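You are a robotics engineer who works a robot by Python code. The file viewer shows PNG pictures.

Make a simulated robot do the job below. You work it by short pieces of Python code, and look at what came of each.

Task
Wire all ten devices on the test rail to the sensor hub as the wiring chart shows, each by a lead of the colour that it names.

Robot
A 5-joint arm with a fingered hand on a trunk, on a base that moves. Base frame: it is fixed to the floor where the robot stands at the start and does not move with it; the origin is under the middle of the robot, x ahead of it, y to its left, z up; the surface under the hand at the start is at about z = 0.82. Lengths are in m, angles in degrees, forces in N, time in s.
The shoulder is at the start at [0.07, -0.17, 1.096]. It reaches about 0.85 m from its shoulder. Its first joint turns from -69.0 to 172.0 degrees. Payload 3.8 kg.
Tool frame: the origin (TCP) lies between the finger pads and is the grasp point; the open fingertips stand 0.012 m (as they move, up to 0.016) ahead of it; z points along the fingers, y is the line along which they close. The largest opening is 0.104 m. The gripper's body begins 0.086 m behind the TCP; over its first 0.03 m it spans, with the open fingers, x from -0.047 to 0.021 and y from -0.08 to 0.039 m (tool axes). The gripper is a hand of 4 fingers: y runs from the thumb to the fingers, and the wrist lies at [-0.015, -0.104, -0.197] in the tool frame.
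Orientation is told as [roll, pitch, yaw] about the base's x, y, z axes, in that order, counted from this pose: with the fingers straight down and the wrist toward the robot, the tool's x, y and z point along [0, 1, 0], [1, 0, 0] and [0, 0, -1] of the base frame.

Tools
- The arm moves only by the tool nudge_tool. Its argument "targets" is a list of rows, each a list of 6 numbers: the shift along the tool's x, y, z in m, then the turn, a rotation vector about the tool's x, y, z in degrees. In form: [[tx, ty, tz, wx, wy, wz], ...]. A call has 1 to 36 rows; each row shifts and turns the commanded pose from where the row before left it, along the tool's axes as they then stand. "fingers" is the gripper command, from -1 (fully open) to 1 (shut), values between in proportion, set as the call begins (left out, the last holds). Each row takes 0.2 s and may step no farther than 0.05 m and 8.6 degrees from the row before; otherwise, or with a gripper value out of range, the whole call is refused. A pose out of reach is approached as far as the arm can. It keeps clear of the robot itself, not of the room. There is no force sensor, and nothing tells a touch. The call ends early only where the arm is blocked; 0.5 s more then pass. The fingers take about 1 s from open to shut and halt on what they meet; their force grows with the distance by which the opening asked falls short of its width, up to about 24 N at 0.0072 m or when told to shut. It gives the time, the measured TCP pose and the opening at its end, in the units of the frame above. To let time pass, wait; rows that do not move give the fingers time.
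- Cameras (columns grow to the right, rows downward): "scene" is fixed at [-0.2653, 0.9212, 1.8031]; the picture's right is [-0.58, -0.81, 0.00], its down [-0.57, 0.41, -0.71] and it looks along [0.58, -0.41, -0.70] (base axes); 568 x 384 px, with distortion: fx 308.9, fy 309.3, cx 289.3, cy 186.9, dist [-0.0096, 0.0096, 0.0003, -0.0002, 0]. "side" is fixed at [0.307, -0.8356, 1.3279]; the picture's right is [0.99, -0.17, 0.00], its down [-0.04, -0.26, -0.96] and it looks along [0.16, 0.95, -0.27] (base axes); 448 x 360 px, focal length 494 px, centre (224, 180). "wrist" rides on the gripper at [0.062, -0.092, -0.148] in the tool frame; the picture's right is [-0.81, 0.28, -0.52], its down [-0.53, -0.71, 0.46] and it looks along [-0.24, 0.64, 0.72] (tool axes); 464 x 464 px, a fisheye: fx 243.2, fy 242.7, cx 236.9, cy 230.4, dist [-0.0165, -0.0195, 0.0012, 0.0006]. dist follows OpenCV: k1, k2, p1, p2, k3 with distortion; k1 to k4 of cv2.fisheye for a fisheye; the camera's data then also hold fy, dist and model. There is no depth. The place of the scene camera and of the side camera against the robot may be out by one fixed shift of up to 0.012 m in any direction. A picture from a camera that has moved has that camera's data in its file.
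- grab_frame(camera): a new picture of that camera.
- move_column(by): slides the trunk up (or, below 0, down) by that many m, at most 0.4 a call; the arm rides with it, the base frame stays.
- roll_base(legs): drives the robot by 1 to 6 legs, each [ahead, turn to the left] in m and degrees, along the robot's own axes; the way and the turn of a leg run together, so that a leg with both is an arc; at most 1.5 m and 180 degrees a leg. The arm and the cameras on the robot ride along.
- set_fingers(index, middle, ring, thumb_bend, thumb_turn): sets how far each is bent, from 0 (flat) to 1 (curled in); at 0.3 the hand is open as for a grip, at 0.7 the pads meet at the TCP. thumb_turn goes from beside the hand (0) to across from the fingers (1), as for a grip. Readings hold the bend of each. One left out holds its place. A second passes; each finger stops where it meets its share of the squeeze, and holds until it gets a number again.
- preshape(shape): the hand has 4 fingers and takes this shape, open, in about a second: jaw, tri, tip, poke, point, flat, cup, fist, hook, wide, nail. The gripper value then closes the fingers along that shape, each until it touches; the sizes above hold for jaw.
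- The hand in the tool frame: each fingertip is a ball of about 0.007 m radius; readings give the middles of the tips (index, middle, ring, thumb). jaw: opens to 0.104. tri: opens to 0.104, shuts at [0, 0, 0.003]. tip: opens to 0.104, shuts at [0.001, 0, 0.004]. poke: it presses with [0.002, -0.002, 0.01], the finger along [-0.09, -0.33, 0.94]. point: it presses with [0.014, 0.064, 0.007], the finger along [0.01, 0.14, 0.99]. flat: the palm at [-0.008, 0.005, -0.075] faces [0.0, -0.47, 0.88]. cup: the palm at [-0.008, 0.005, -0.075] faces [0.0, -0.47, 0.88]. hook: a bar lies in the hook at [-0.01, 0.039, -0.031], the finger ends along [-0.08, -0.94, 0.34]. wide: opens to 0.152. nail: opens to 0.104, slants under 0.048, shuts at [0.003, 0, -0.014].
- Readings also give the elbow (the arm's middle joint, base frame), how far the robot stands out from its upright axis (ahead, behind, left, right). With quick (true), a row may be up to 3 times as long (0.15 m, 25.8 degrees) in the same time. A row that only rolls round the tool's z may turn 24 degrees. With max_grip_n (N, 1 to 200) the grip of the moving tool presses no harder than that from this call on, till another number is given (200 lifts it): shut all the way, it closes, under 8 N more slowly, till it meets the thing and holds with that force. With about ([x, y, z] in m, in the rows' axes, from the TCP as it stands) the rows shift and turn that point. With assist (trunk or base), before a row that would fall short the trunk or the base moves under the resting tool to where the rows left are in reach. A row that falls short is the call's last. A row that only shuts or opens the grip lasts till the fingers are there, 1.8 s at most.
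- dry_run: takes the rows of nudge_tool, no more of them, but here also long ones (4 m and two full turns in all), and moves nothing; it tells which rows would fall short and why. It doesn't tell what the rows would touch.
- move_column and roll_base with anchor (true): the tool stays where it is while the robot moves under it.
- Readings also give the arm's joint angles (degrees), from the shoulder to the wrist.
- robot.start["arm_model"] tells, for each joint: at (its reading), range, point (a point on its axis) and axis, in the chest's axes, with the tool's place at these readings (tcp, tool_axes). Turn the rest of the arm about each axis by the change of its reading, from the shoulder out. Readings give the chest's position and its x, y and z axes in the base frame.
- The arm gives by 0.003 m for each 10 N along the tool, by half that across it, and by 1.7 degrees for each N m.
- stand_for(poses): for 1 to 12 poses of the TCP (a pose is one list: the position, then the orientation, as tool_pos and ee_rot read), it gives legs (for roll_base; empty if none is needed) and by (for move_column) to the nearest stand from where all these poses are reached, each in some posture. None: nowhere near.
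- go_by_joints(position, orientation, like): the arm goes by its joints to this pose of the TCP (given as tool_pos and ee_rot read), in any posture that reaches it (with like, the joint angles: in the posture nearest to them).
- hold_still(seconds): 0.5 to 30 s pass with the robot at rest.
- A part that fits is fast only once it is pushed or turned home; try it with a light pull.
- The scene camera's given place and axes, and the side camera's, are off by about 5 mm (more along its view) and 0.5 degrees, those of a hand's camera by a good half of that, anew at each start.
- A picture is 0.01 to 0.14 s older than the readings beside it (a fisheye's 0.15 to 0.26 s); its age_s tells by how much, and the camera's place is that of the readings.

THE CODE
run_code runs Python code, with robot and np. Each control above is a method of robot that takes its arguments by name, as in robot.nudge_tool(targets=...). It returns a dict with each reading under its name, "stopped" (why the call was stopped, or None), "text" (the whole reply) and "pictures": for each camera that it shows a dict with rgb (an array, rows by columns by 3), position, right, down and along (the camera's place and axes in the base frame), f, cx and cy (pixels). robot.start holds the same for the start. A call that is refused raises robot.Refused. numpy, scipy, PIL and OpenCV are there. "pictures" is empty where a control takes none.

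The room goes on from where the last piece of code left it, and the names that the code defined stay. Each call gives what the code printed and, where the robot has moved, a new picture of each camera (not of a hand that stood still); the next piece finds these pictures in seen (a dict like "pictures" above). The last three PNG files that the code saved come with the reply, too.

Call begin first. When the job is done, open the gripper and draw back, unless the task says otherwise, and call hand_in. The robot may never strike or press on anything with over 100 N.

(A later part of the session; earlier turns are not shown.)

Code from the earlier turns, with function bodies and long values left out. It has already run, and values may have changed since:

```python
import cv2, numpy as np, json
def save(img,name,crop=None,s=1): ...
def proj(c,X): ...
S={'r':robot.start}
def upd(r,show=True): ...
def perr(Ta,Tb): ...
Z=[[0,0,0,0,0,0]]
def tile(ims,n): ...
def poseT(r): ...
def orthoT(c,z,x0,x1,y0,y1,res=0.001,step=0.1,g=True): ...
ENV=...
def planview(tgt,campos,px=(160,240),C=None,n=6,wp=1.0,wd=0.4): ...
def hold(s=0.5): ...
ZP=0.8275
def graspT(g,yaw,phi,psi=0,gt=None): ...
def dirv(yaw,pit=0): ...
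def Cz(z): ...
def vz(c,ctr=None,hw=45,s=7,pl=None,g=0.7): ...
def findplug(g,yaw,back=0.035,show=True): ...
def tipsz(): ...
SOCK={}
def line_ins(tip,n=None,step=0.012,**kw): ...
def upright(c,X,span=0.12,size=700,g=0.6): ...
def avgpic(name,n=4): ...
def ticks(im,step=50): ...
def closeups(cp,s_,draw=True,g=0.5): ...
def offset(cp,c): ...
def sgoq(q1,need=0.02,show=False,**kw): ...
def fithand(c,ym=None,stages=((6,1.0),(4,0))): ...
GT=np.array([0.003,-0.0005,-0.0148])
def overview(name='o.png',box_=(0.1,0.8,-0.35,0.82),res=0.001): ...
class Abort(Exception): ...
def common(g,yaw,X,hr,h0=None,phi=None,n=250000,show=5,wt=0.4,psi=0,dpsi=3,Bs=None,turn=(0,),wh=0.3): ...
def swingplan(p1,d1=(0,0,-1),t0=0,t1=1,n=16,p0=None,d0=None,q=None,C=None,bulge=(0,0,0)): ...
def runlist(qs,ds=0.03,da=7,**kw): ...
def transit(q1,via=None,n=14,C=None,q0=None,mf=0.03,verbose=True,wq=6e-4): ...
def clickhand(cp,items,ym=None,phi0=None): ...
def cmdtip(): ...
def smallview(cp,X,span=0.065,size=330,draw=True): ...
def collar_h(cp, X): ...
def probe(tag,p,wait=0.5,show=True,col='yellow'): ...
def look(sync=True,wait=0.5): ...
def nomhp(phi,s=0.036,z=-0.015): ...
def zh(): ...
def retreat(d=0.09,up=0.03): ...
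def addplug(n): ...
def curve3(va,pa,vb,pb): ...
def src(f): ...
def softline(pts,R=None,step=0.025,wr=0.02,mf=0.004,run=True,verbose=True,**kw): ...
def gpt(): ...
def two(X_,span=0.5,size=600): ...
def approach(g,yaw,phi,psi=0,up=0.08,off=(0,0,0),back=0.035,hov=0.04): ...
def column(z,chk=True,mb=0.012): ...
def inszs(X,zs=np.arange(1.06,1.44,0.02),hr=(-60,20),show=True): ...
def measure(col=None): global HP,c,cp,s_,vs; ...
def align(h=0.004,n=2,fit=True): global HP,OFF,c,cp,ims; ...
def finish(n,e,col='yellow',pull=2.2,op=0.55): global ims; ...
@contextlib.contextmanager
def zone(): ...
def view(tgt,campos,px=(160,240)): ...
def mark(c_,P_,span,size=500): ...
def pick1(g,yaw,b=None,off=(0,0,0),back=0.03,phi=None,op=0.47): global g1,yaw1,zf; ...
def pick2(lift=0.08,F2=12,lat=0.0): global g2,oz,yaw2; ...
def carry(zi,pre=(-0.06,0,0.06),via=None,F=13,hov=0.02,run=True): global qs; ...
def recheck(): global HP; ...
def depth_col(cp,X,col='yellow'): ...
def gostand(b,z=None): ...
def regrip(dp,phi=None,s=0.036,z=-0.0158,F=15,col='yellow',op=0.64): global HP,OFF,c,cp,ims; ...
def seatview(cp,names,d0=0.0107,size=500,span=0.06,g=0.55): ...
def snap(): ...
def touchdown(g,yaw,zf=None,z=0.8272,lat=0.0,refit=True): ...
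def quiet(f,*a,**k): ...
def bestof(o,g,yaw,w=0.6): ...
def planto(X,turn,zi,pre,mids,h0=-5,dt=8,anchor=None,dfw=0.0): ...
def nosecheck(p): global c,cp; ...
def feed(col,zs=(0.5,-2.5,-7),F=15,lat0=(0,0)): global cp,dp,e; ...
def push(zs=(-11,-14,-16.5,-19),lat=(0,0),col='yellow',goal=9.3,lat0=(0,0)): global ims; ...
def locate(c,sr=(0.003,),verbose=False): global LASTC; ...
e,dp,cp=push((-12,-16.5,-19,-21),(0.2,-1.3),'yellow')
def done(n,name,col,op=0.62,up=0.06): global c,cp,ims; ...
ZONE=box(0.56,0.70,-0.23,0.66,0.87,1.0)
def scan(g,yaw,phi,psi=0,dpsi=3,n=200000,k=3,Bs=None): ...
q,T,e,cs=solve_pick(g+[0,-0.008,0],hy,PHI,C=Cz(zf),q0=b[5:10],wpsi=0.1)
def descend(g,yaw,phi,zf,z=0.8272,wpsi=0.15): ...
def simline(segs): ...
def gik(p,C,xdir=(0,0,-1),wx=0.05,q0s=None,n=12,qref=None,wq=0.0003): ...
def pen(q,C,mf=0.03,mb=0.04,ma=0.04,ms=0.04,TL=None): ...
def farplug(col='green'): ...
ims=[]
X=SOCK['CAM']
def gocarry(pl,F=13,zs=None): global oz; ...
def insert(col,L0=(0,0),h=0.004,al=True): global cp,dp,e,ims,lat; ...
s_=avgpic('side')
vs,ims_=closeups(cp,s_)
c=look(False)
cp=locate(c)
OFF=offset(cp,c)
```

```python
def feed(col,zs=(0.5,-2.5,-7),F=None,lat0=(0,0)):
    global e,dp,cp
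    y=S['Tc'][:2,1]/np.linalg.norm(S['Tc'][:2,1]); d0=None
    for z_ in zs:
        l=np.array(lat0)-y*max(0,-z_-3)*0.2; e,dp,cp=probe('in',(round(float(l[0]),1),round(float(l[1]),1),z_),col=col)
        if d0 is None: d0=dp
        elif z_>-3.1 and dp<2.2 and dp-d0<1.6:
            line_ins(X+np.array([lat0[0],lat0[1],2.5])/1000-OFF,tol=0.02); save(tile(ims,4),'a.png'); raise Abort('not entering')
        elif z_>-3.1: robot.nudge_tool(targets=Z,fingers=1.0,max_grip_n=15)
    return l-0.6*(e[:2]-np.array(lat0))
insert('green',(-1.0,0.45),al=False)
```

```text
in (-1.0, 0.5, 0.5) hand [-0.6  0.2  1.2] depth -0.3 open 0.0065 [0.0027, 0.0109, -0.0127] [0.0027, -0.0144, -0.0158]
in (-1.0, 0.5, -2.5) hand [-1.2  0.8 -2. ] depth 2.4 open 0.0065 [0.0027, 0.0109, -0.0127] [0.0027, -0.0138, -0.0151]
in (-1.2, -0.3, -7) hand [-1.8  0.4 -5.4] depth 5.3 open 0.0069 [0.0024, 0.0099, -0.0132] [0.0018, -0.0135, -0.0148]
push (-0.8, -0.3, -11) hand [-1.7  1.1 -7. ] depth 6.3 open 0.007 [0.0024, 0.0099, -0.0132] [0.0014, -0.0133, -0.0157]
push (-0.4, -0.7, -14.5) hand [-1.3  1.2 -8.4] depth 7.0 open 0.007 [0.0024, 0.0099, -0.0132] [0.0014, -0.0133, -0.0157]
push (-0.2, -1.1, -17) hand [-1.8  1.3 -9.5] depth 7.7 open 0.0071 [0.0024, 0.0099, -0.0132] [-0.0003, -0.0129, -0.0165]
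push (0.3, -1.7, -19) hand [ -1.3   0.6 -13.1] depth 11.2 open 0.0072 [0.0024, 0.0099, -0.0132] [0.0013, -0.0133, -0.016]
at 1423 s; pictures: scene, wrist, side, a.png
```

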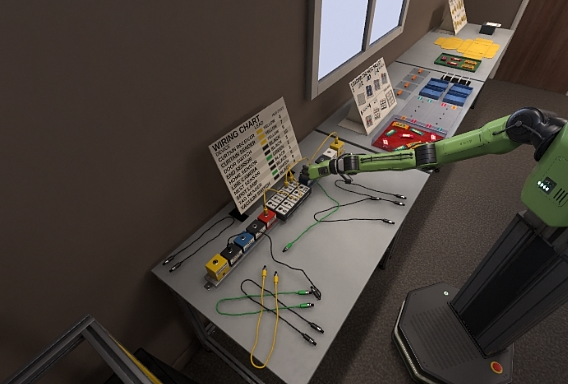

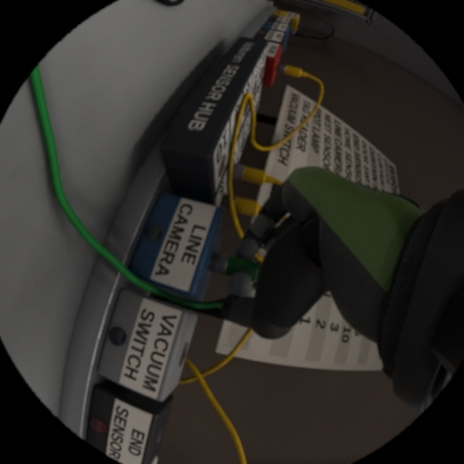

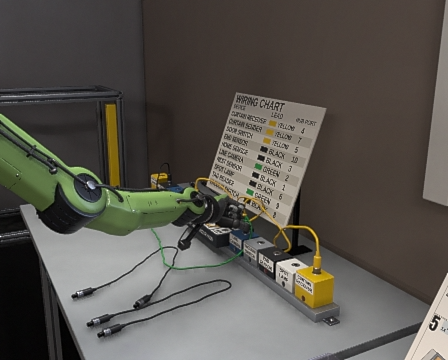

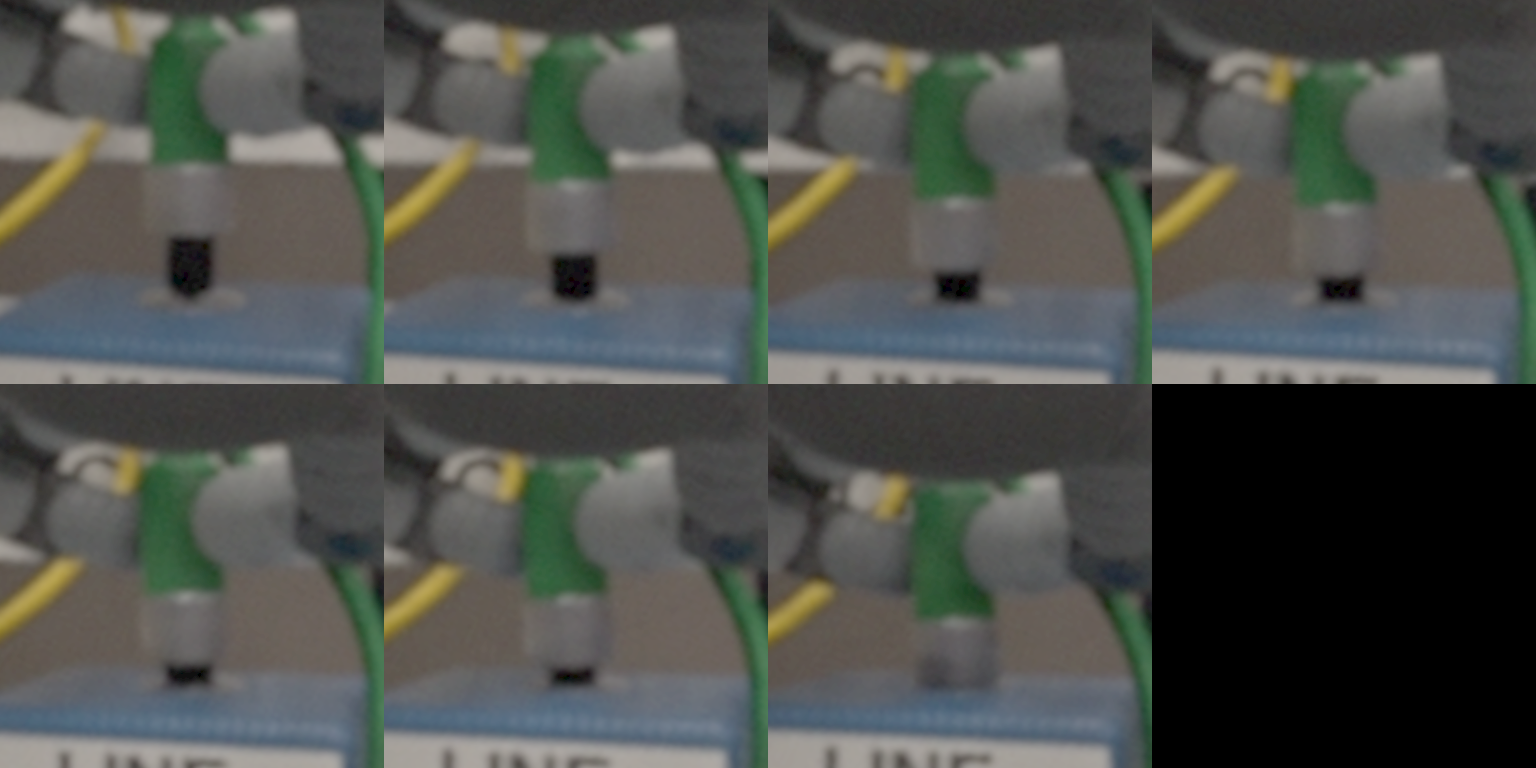

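```python
done('CAM','green R','green',up=0.12); overview()
```

```text
pull (0, 0, np.float64(-9.7)) hand [ -0.7  -0.4 -10.1] depth 11.5 open 0.0068 [0.0041, 0.0096, -0.0121] [0.0035, -0.0139, -0.0153]
open 0.0215 tips [[0.0028, 0.0183, -0.0131], [-0.008, -0.0041, -0.0486]] [0.0014, -0.0188, -0.0152]
depth open 11.3
final depth 11.8
at 1433 s; pictures: scene, wrist, side, a.png, o.png
```

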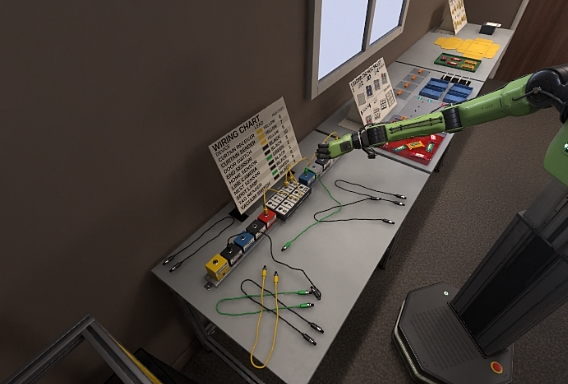

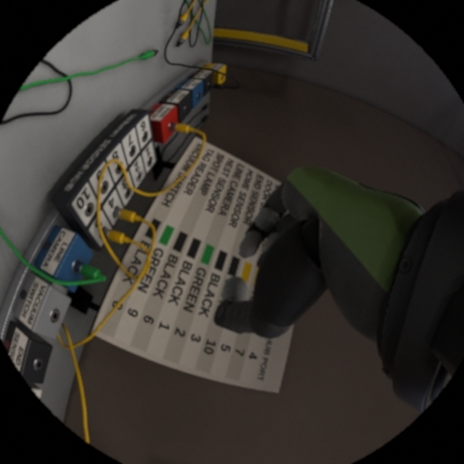

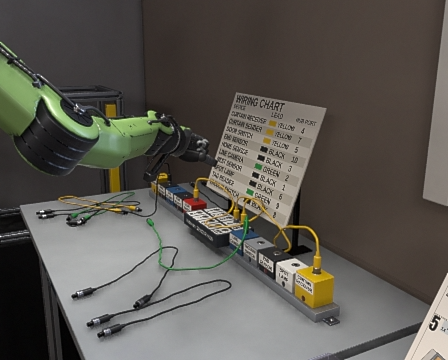

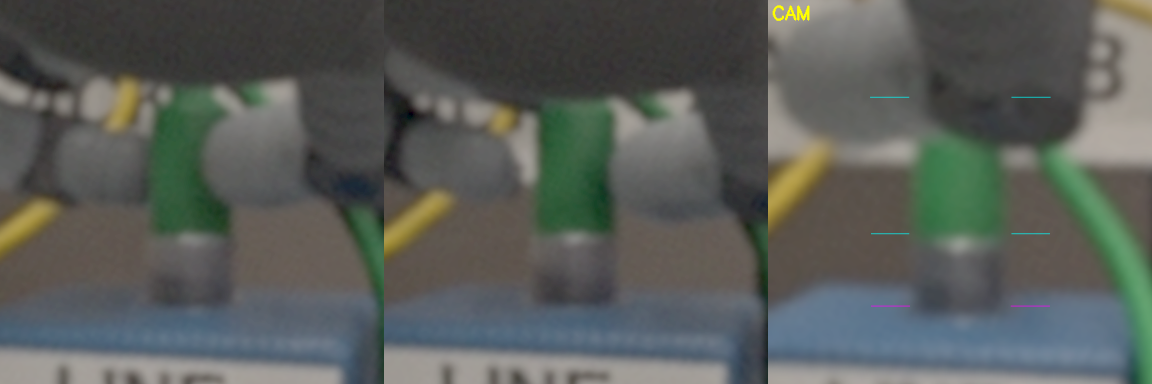

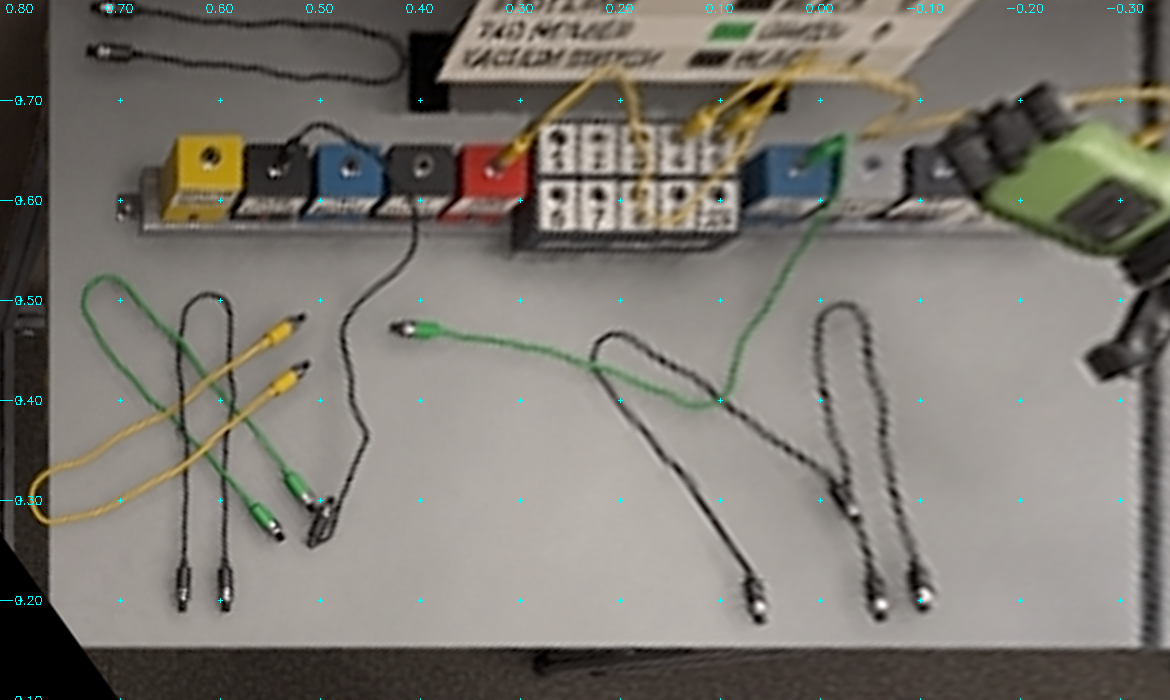

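```python
g=np.array([0.273,0.503,ZP])
o=scan(g,-25,66,0,3,n=400000,k=4)
o=scan(g+[0,-0.12,0],0,66,0,3,n=400000,k=4)
with zone():
    q=planview(np.array([0.28,0.5,0.825]),np.array([0.30,0.40,1.02]),(150,250)); sgoq(q,0.03)
c=look(); save(np.hstack([upright(c,g,0.14,600,0.5)['rgb'],cv2.resize(orthoT(c,ZP,0.21,0.35,0.43,0.57,0.00025,0.02),(600,600))]),'a.png')
```

```text
yaw -25 phi 66 psi 0: 66
    [-0.45  0.6  54.61  1.29] psi 0.4 [ 22.  42.  47. -97. 152.] a 0.120 table b 0.043 table f -0.000 table s 0.196
    [-0.45  0.64 53.44  1.3 ] psi -1.6 [ 20.  43.  46. -95. 151.] a 0.116 table b 0.044 table f 0.000 table s 0.197
    [-0.43  0.63 49.36  1.3 ] psi 2.0 [ 18.  40.  55. -98. 152.] a 0.122 table b 0.042 table f -0.001 table s 0.185
    [-0.41  0.6  52.76  1.33] psi 0.9 [ 15.  37.  55. -99. 157.] a 0.120 table b 0.043 table f -0.001 table s 0.175
yaw 0 phi 66 psi 0: 682
    [-0.38  0.41 58.39  1.35] psi 1.7 [ -1.  38.  73. -91. 151.] a 0.122 table b 0.043 table f -0.001 table s 0.173
    [-0.4   0.46 60.81  1.4 ] psi 0.0 [ -1.  38.  55. -76. 152.] a 0.119 table b 0.043 table f -0.000 table s 0.175
    [-0.39  0.4  63.33  1.36] psi -3.0 [ -2.  39.  68. -92. 153.] a 0.113 table b 0.044 table f 0.000 table s 0.179
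    [-0.43  0.27 70.72  1.32] psi 0.4 [ 14.  40.  55. -93. 150.] a 0.120 table b 0.043 table f -0.000 table s 0.183
view q [ 39.  -4.  33. -61. 125.] cost 7.9 cam [0.2793 0.4138 1.043 ] px [150. 257.] clr 0.030
at 1441 s; pictures: scene, wrist, side, a.png
```

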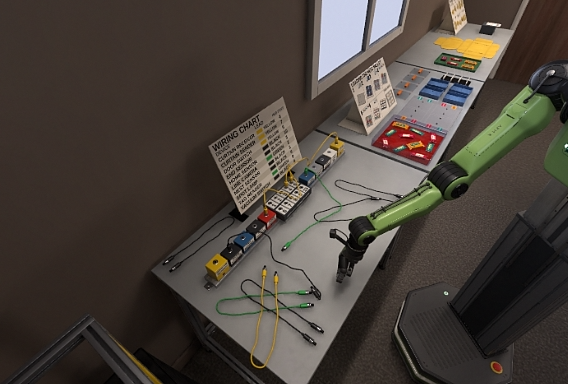

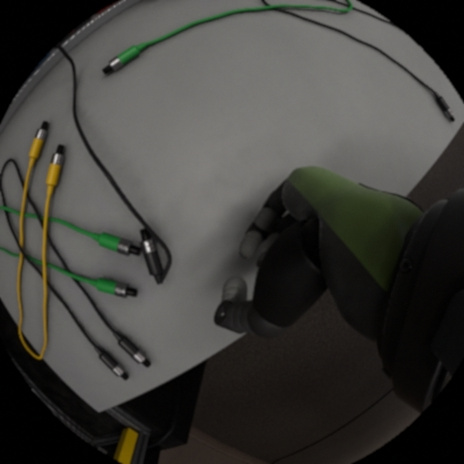

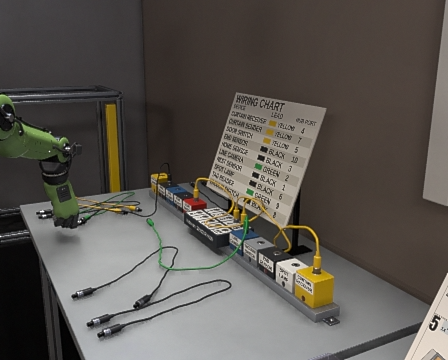

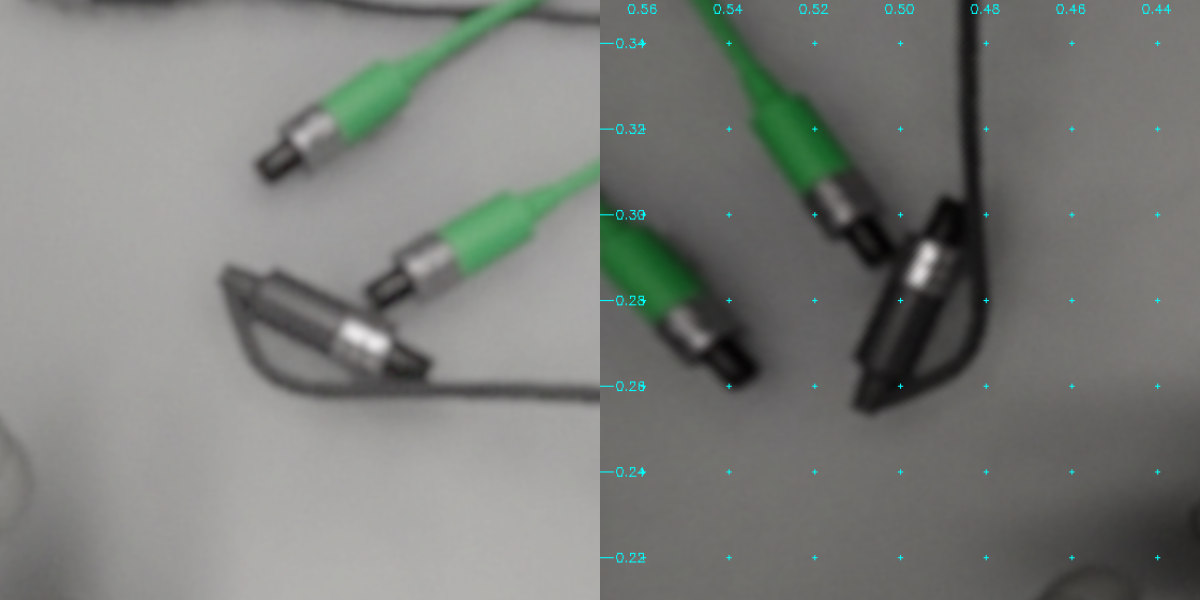

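```python
X=SOCK[3]; gg=np.array([0.27,0.42,ZP])
o=quiet(common,gg,70,X,(-34,-26),-30,wt=0.3,turn=(0,-15,-30),n=400000,wh=0.15,dpsi=2,show=30); b=bestof(o,gg,70)
with zone(): gostand(b)
r=upd(robot.preshape(shape='poke'),False); print(r['fingertips'],r['bend'])
```

```text
base [-0.25  0.39 47.55  1.23] psi 1.2 [-27.  44. 127. -74. 106.] | turn 0 z 1.24 h -28 dh -0.7 [  7.  58.  49.  -2. -17.] s -29.0 sens 2.2
base [-0.29  0.27 56.47  1.21] psi 0.6 [-11.  38. 120. -84. 101.] | turn 0 z 1.20 h -29 dh -5.1 [ 13.  59.  48. -12. -17.] s -28.2 sens 1.9
base [-0.27 -0.08 91.74  1.18] psi 0.6 [ 14.  42.  89. -94. 113.] | turn 0 z 1.12 h -33 dh -5.2 [  3.  74.  43. -41.   8.] s -27.5 sens 1.8
legs [[0.0, 39.814], [0.38, 0.0], [0.0, -43.496]] clear 0.183 free 0.129 end [-0.2492  0.3861 47.5561]
t 1454.9 stop None tcp [0.2691 0.423  1.0388] open 0.0214 q [-26.9  44.5 127.5 -73.8 106.4] chest [-0.2494  0.386   1.462 ] hd 47.77
[[0.002, 0.0038, 0.0045], [-0.0095, -0.0027, -0.0418], [-0.0254, -0.0066, -0.0511], [0.0124, 0.0007, -0.0379]] [0.7, 0.9, 0.93, 1.0, 0.93]
at 1457 s; pictures: scene, wrist, side
```

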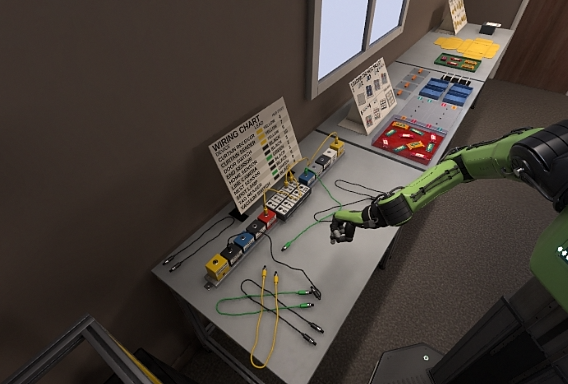

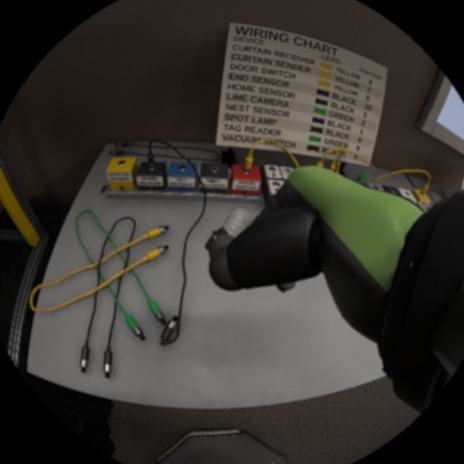

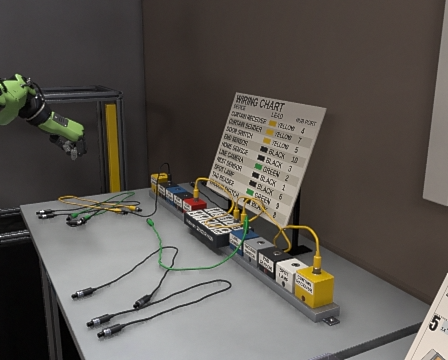

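```python
GTN=GT.copy(); GT=np.array([0.002,0.0038,0.0045])
Rp=graspT(gg,70,80,0,GTN)[:3,:3]
softline([(0.26,0.46,0.97)],R=Rp,step=0.02); column(1.36,False); c=look(); save(orthoT(c,0.824,0.21,0.35,0.43,0.57,0.00025,0.02),'a.png'); print(gpt(),S['q'].round(0))
```

```text
softline end [-14.  27. 115. -81.  81.] [0.26 0.46 0.97] x [0.32 0.92 0.22] z [-0.06  0.25 -0.97] clear 0.213 self 0.133 f 0.160
[0.2601 0.4596 0.8678] [-14.  27. 115. -81.  81.]
at 1460 s; pictures: scene, wrist, side, a.png
```

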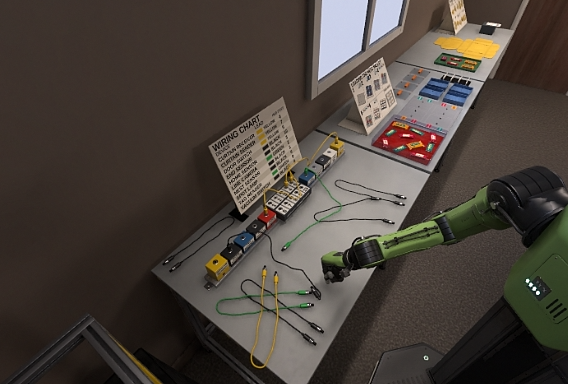

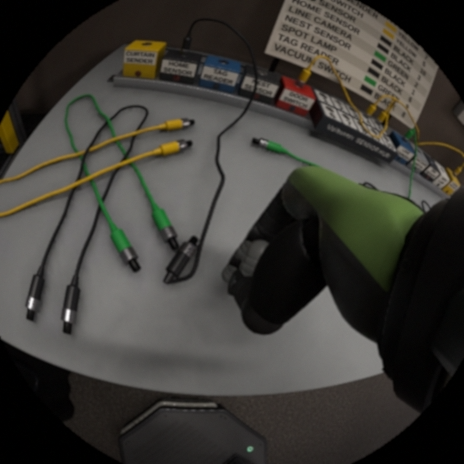

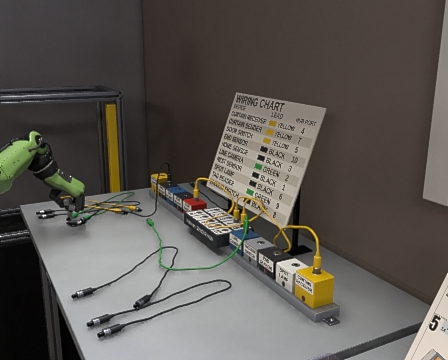

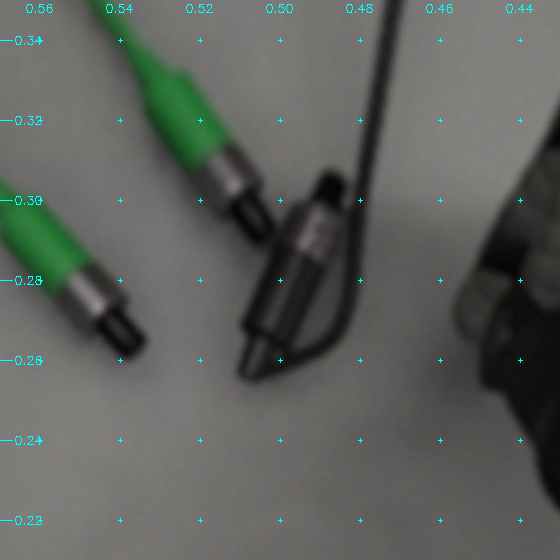

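```python
p=np.array([0.270,0.4885,0.0])
softline([p+[0,0,0.85]],R=Rp,step=0.01); softline([p+[0,0,0.835],p+[0,0,0.8295]],R=Rp,step=0.004,mf=-0.02); hold(); print(tipsz()[0],perr(S['Tc'],poseT(S['r']))[:3].round(1))
c=look(False); a=vz(c,proj(c,p+[0,0,0.825]),60,4)
softline([p+[-0.002,-0.04,0.8295],p+[0.0,-0.09,0.8295]],R=Rp,step=0.006,mf=-0.02); hold()
c=look(False); b_=vz(c,proj(c,gpt()),60,4)
softline([gpt()+[0,0,0.02],gpt()+[-0.01,-0.02,0.06]],R=Rp,step=0.01,mf=-0.02); c=look()
save(np.hstack([a,b_,cv2.resize(orthoT(c,ZP,0.2,0.44,0.33,0.57,0.0005,0.02),(480,480))]),'a.png')
```

```text
softline end [ -9.  23. 108. -79.  77.] [0.27  0.488 0.85 ] x [0.31 0.93 0.22] z [-0.1   0.26 -0.96] clear 0.092 self 0.119 f 0.039
softline end [ -8.  22. 104. -75.  76.] [0.27  0.488 0.83 ] x [0.3  0.93 0.22] z [-0.11  0.27 -0.96] clear 0.071 self 0.116 f 0.019
0.8339110052801191 [-0.1  0.4  0.6]
softline end [-21.  32. 109. -71.  87.] [0.27  0.398 0.83 ] x [0.33 0.93 0.18] z [-0.03  0.2  -0.98] clear 0.071 self 0.118 f 0.020
softline end [-27.  41. 123. -80.  95.] [0.26  0.378 0.89 ] x [0.34 0.93 0.17] z [ 0.03  0.17 -0.99] clear 0.082 self 0.155 f 0.081
at 1471 s; pictures: scene, wrist, side, a.png
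```

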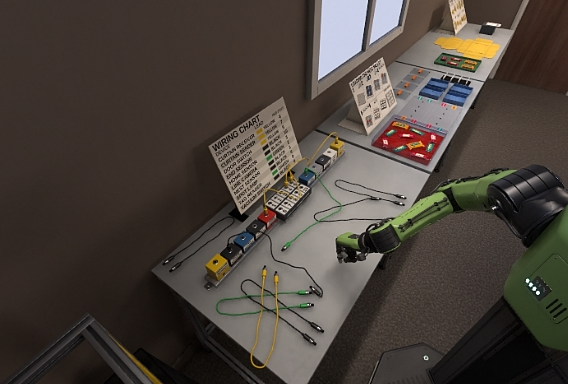

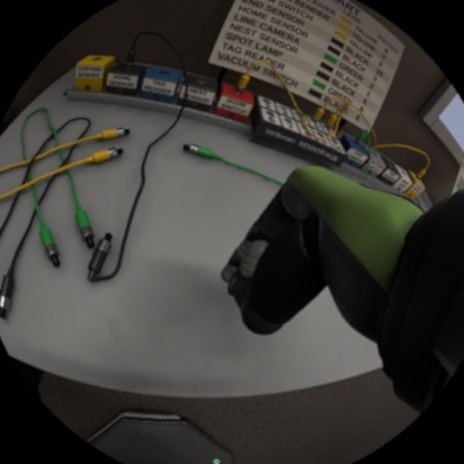

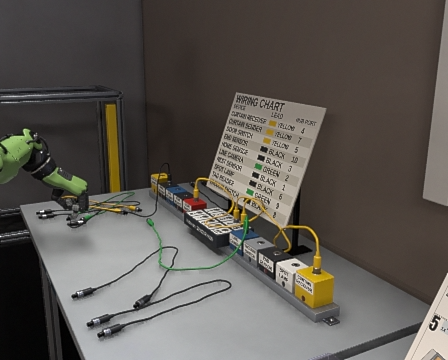

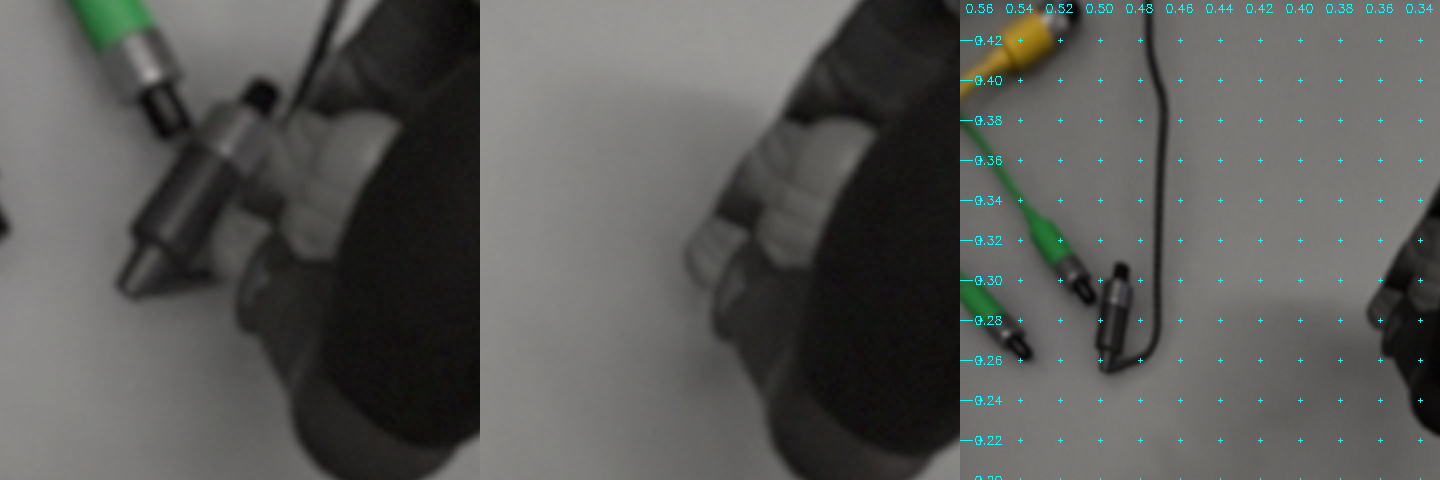

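```python
print(S['r']['fingertips']); GT=np.array(S['r']['fingertips'][0])
p=np.array([0.272,0.481,0.0])
softline([p+[0,0,0.85]],R=Rp,step=0.015); softline([p+[0,0,0.835],p+[0,0,0.8285]],R=Rp,step=0.004,mf=-0.02); hold(); print(tipsz()[0],perr(S['Tc'],poseT(S['r']))[:3].round(1),S['r']['fingertips'][0])
for k in range(3):
    lag=perr(S['Tc'],poseT(S['r']))[2]
    if lag>1.3: break
    softline([gpt()+[0,0,-0.0012]],R=Rp,mf=-0.02,verbose=False); hold(); print(gpt()[2].round(4),tipsz()[0].round(4),perr(S['Tc'],poseT(S['r']))[:3].round(1),S['r']['fingertips'][0])
c=look(False); a=vz(c,proj(c,gpt()),60,4); z_=gpt()[2]
softline([p+[-0.002,-0.03,z_]],R=Rp,step=0.005,mf=-0.02); hold()
c=look(False); b_=vz(c,proj(c,gpt()),60,4); save(np.hstack([a,b_]),'a.png')
```

```text
[[0.0029, 0.001, 0.003], [-0.0086, -0.003, -0.0473], [-0.0248, -0.0071, -0.0544], [0.0058, -0.0026, -0.0407]]
softline end [ -9.  24. 108. -78.  78.] [0.272 0.481 0.85 ] x [0.31 0.93 0.22] z [-0.08  0.25 -0.96] clear 0.090 self 0.123 f 0.037
softline end [ -9.  23. 103. -74.  77.] [0.272 0.481 0.829] x [0.31 0.93 0.22] z [-0.1   0.26 -0.96] clear 0.068 self 0.119 f 0.016
0.8291549763336432 [ 1.5 -1.9 -0.2] [0.0024, -0.0014, 0.0025]
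0.8274 0.828 [ 0.1 -0.4  0.2] [0.0016, -0.0009, 0.0026]
0.8263 0.8289 [ 0.4 -0.2  1.3] [0.002, -0.0007, 0.0017]
softline end [-13.  26. 105. -73.  80.] [0.27  0.451 0.826] x [0.32 0.93 0.2 ] z [-0.08  0.24 -0.97] clear 0.066 self 0.121 f 0.014
at 1481 s; pictures: scene, wrist, side, a.png
```

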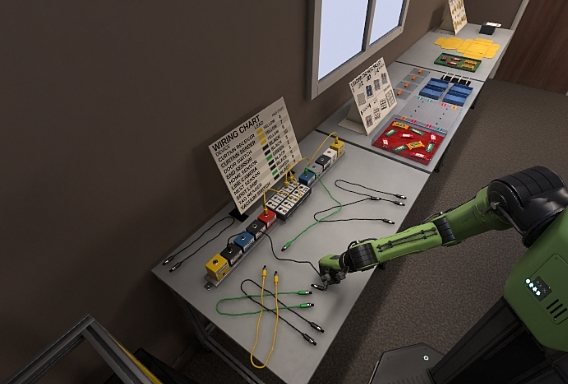

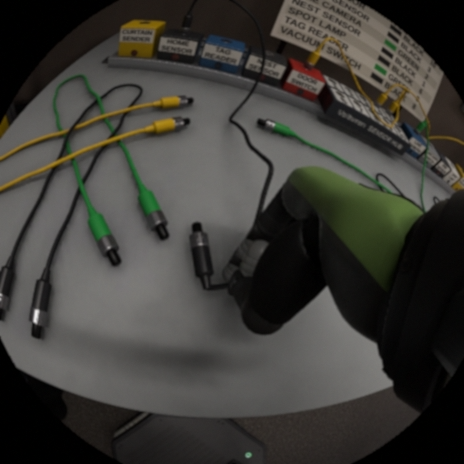

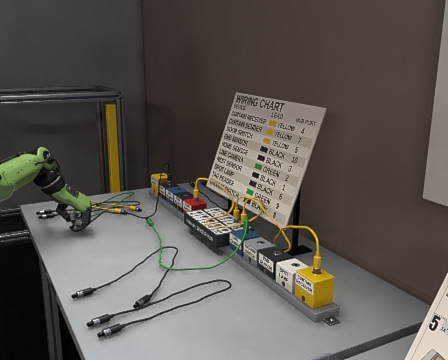

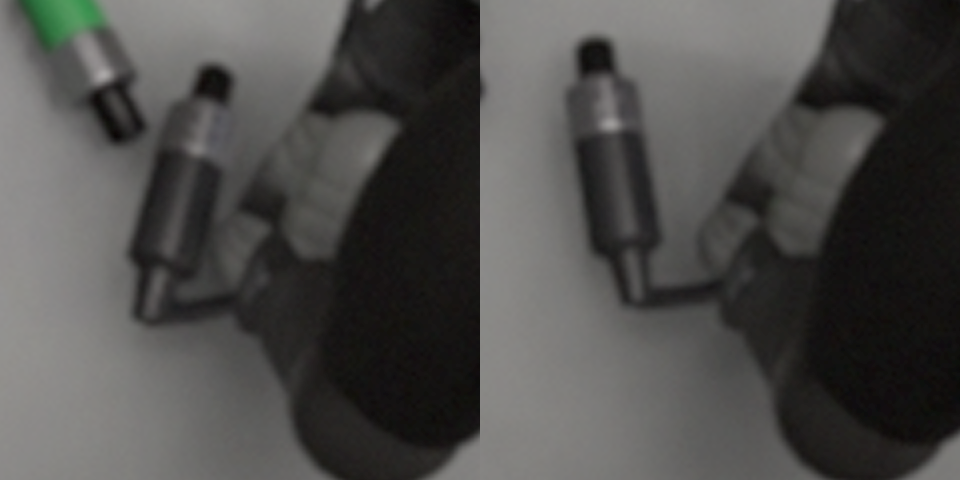

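```python
softline([(0.262,0.41,z_),(0.262,0.355,z_)],R=Rp,step=0.006,mf=-0.02); hold()
c=look(False); b_=vz(c,proj(c,gpt()),60,4)
softline([gpt()+[0,0.002,0.02],gpt()+[-0.01,-0.01,0.06]],R=Rp,step=0.008,mf=-0.02); c=look()
save(np.hstack([b_,cv2.resize(orthoT(c,ZP,0.2,0.54,0.25,0.59,0.0005,0.02),(480,480))]),'a.png')
```

```text
softline end [-28.  38. 110. -67.  94.] [0.262 0.355 0.826] x [0.34 0.93 0.17] z [-0.01  0.18 -0.98] clear 0.068 self 0.132 f 0.015
softline end [-35.  48. 123. -75. 104.] [0.252 0.345 0.886] x [0.34 0.93 0.17] z [ 0.04  0.16 -0.99] clear 0.078 self 0.177 f 0.076
at 1489 s; pictures: scene, wrist, side, a.png
```

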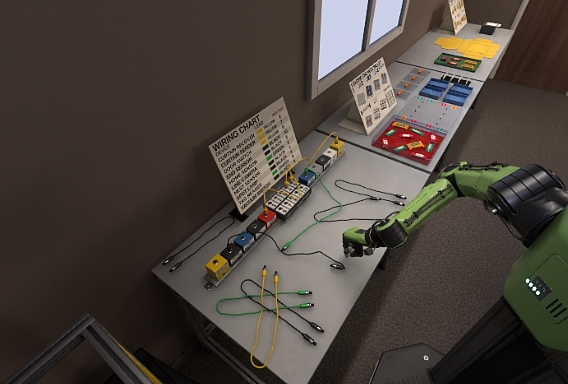

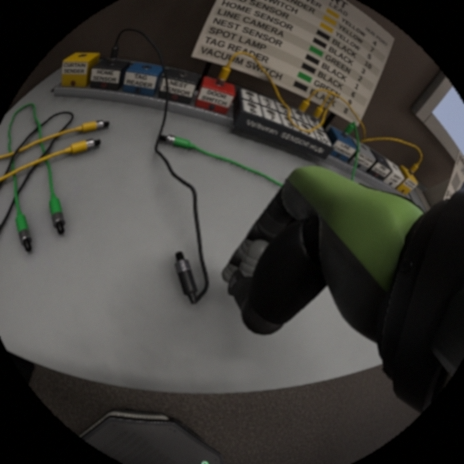

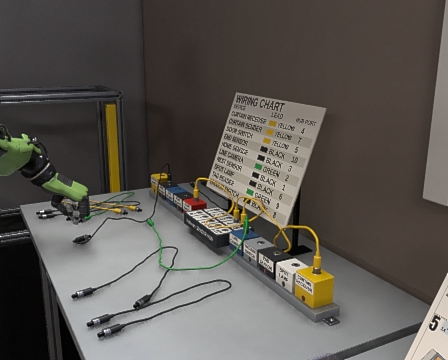

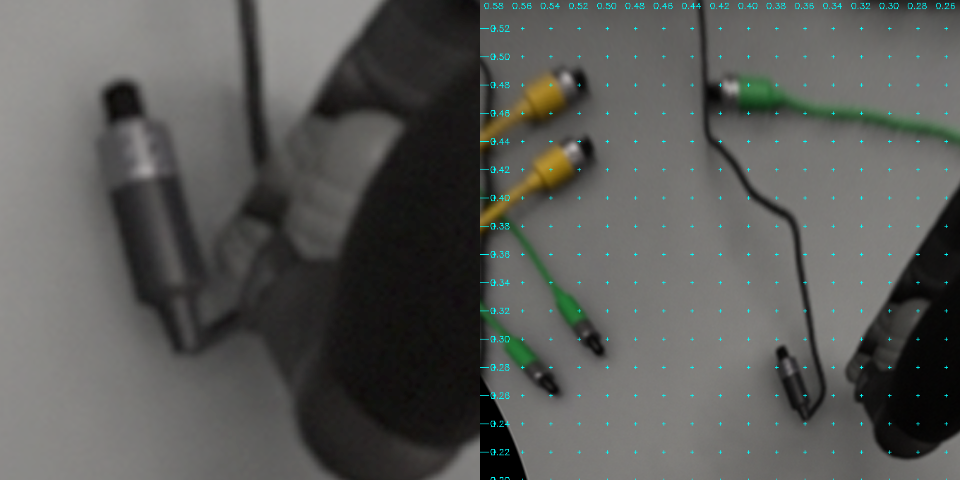

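```python
g,yaw=findplug(np.array([0.265,0.367,ZP]),22,show=False)
pv=g-dirv(yaw)*0.022; pv[2]=0
arc=[pv+0.048*dirv(a)+[0,0,0.829] for a in np.arange(yaw-14,yaw+85,8)]
softline([arc[0]+[0,0,0.02]],R=Rp,step=0.015); softline([arc[0]],R=Rp,step=0.005,mf=-0.02); hold(); c=look(False); ims=[vz(c,proj(c,gpt()),70,3)]
for part in (arc[1:6],arc[6:]):
    softline(part,R=Rp,step=0.006,mf=-0.02,verbose=False); c=look(False); ims.append(vz(c,proj(c,gpt()),70,3))
softline([gpt()+[0.003,0,0.02],gpt()+[0.0,-0.06,0.06]],R=Rp,step=0.008,mf=-0.02); c=look()
save(np.hstack(ims+[cv2.resize(orthoT(c,ZP,0.18,0.4,0.28,0.5,0.0005,0.02),(420,420))]),'a.png')
```

```text
plug [ 0.2606  0.3656 20.9329] rms 7.3
softline end [-26.  40. 111. -69.  94.] [0.288 0.363 0.849] x [0.34 0.92 0.18] z [ 0.04  0.18 -0.98] clear 0.095 self 0.182 f 0.038
softline end [-24.  38. 107. -66.  92.] [0.288 0.363 0.829] x [0.34 0.93 0.17] z [ 0.01  0.18 -0.98] clear 0.075 self 0.174 f 0.018
softline end [-37.  47. 127. -77. 104.] [0.229 0.344 0.889] x [0.34 0.93 0.16] z [ 0.02  0.16 -0.99] clear 0.078 self 0.145 f 0.078
at 1503 s; pictures: scene, wrist, side, a.png
```

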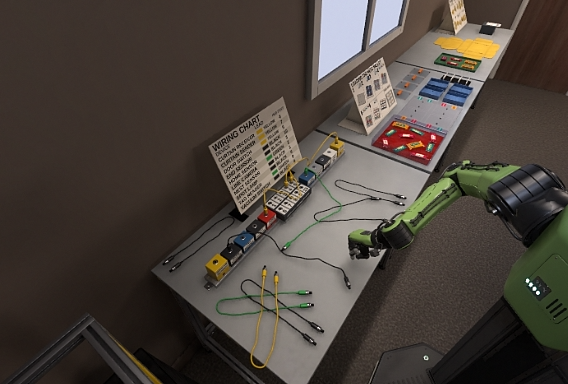

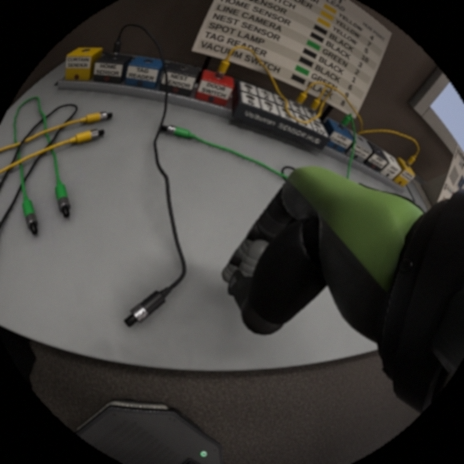

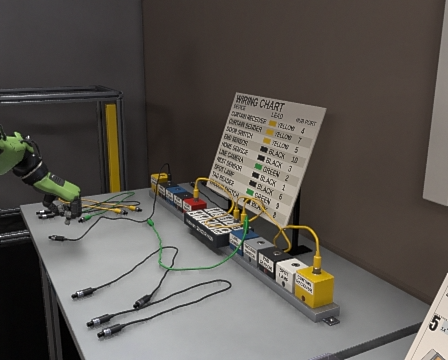

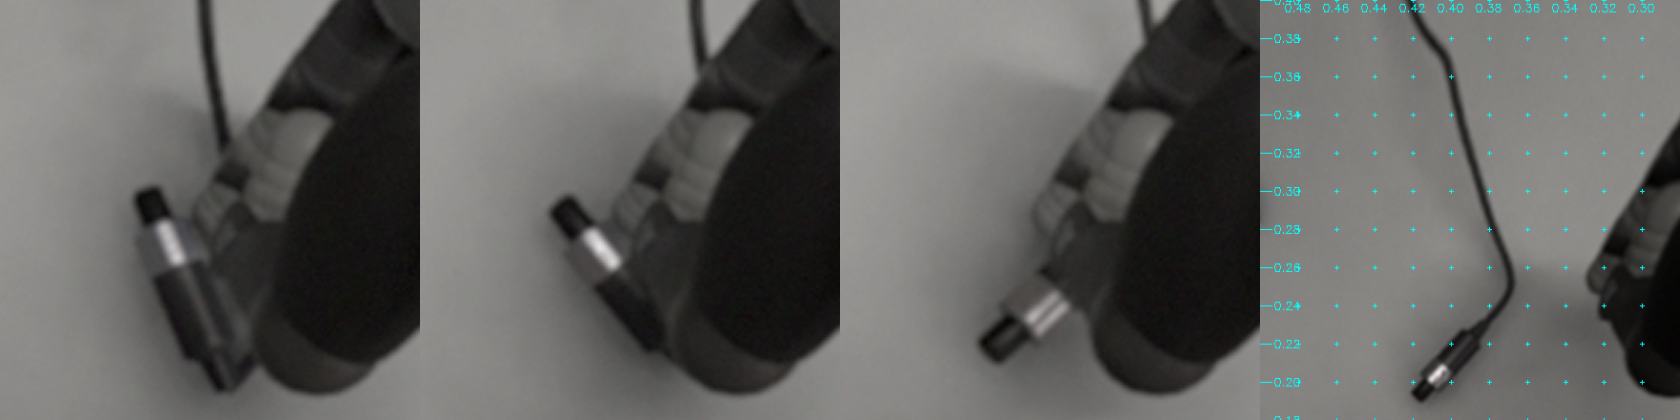

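```python
cp=view([0.61,0.2,0.88],[0.44,0.25,1.08])
ctr=np.array([0.615,0.21,0.895]); va=upright(cp,ctr,0.26,700); vb=upright(avgpic('side'),ctr,0.2,700)
save(np.hstack([ticks(va['rgb'].copy()),ticks(vb['rgb'].copy())]),'a.png')
```

```text
view q [-10.  51.  74. -57. 167.] cost 5.1 cam [0.4286 0.2623 1.0572] px [165. 245.] clr 0.039
pnp n 28 inl 26 med 0.15 corr [-0.41 -0.37 -1.39 -0.05  0.01 -0.13]
at 1507 s; pictures: scene, wrist, side, a.png
```

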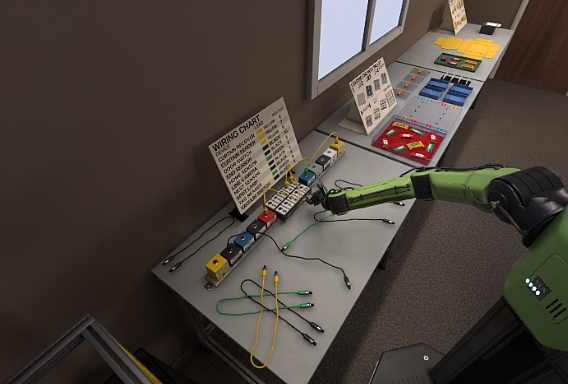

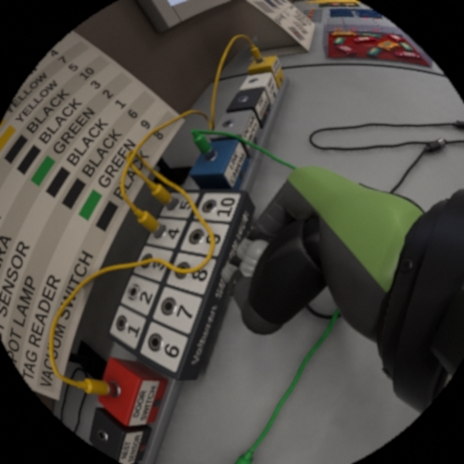

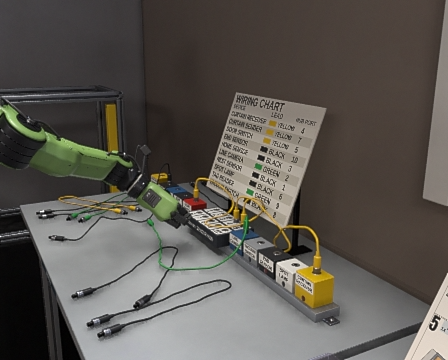

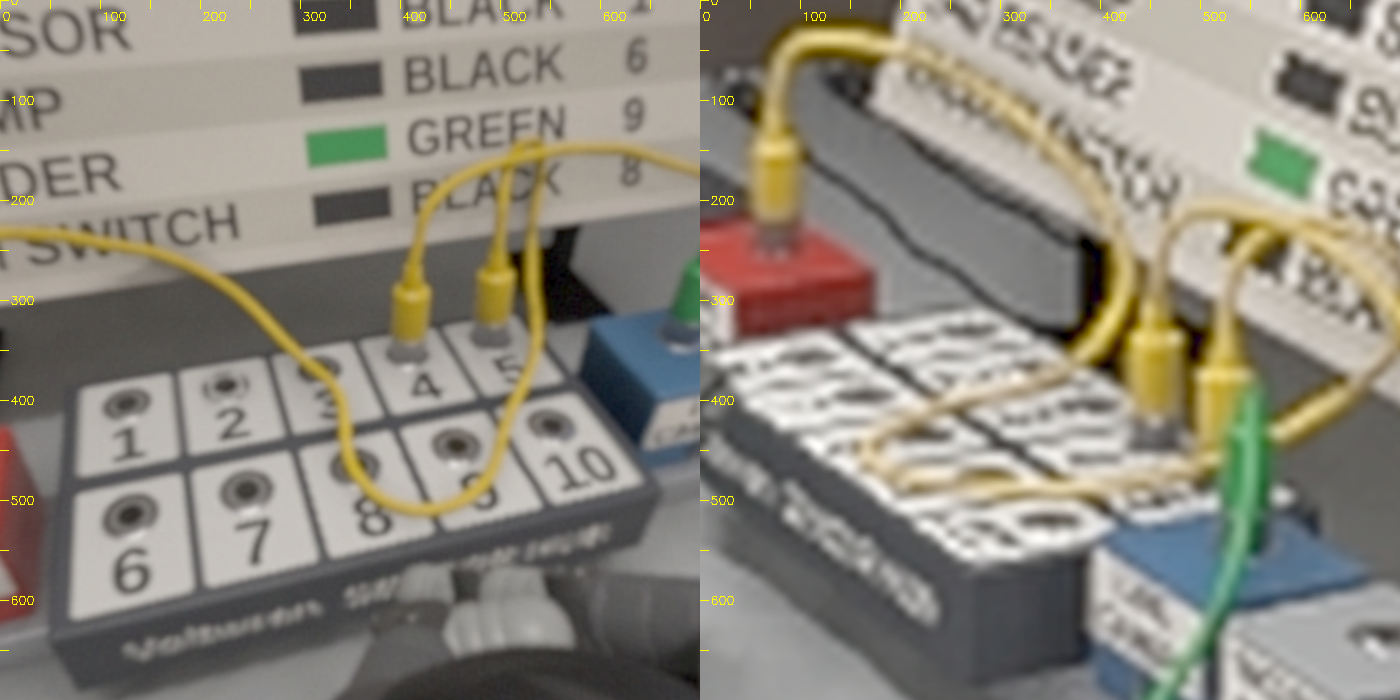

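```python
import inspect
c=look(); save(c['rgb'] if isinstance(c,dict) and 'rgb' in c else c,'a.png')
```

```text
at 1507 s; pictures: scene, wrist, side, a.png
```

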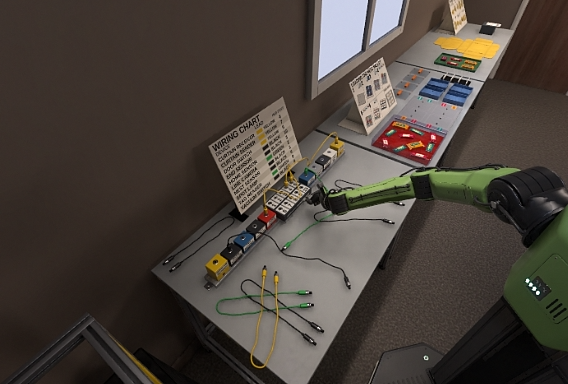

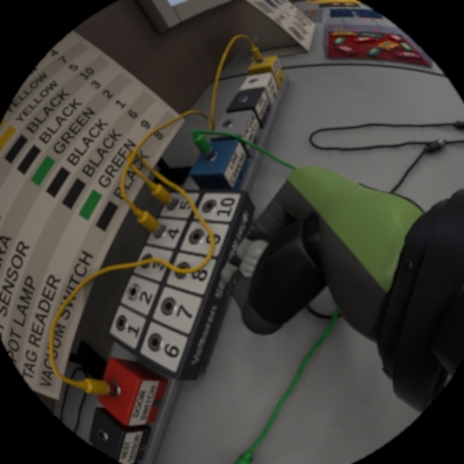

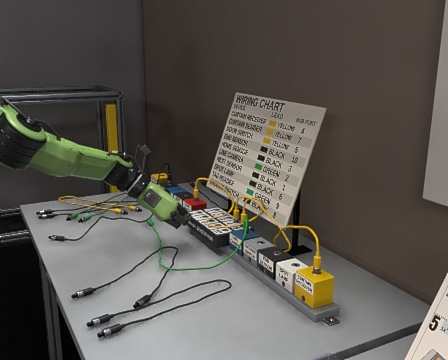

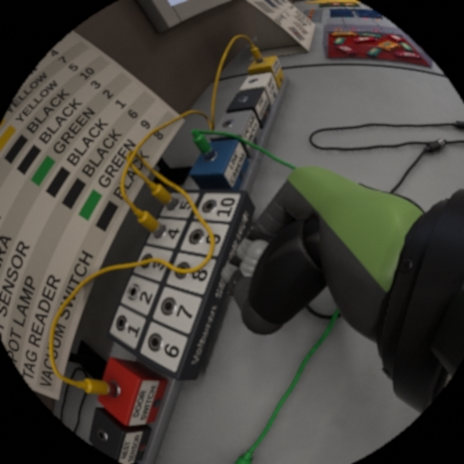

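```python
pa=[(280,335),(310,368),(335,390),(345,430),(360,475),(420,512),(485,480),(515,405)]; pb=[(425,270),(395,350),(330,378),(240,405),(165,450),(200,485),(330,493),(500,470)]
print(curve3(va,pa,vb,pb).round(4))
print(ENV.keys(), ZONE)
save(np.hstack([va['rgb'],vb['rgb']]),'a.png')
```

```text
[[0.6424 0.2317 0.8858 0.0001]
 [0.6223 0.224  0.8835 0.0002]
 [0.6418 0.2095 0.8509 0.0001]
 [0.6164 0.2117 0.8514 0.0002]
 [0.5719 0.2185 0.8761 0.0001]
 [0.5524 0.2041 0.8769 0.0015]
 [0.5497 0.1841 0.888  0.0001]
 [0.5885 0.1528 0.8765 0.    ]]
dict_keys(['table', 'wall', 'win', 'rail', 'hub', 'yL', 'yR', 'chart', 'posts', 'board', 'tray', 'guard', 'railL', 'railB', 'plugDOOR', 'plugHOME', 'plug4', 'plug5', 'plugRECV', 'plugCAM']) (array([0.63 , 0.215, 0.935]), array([0.07 , 0.445, 0.065]), array([[1., 0., 0.],
       [0., 1., 0.],
       [0., 0., 1.]]))
at 1507 s; pictures: a.png
```

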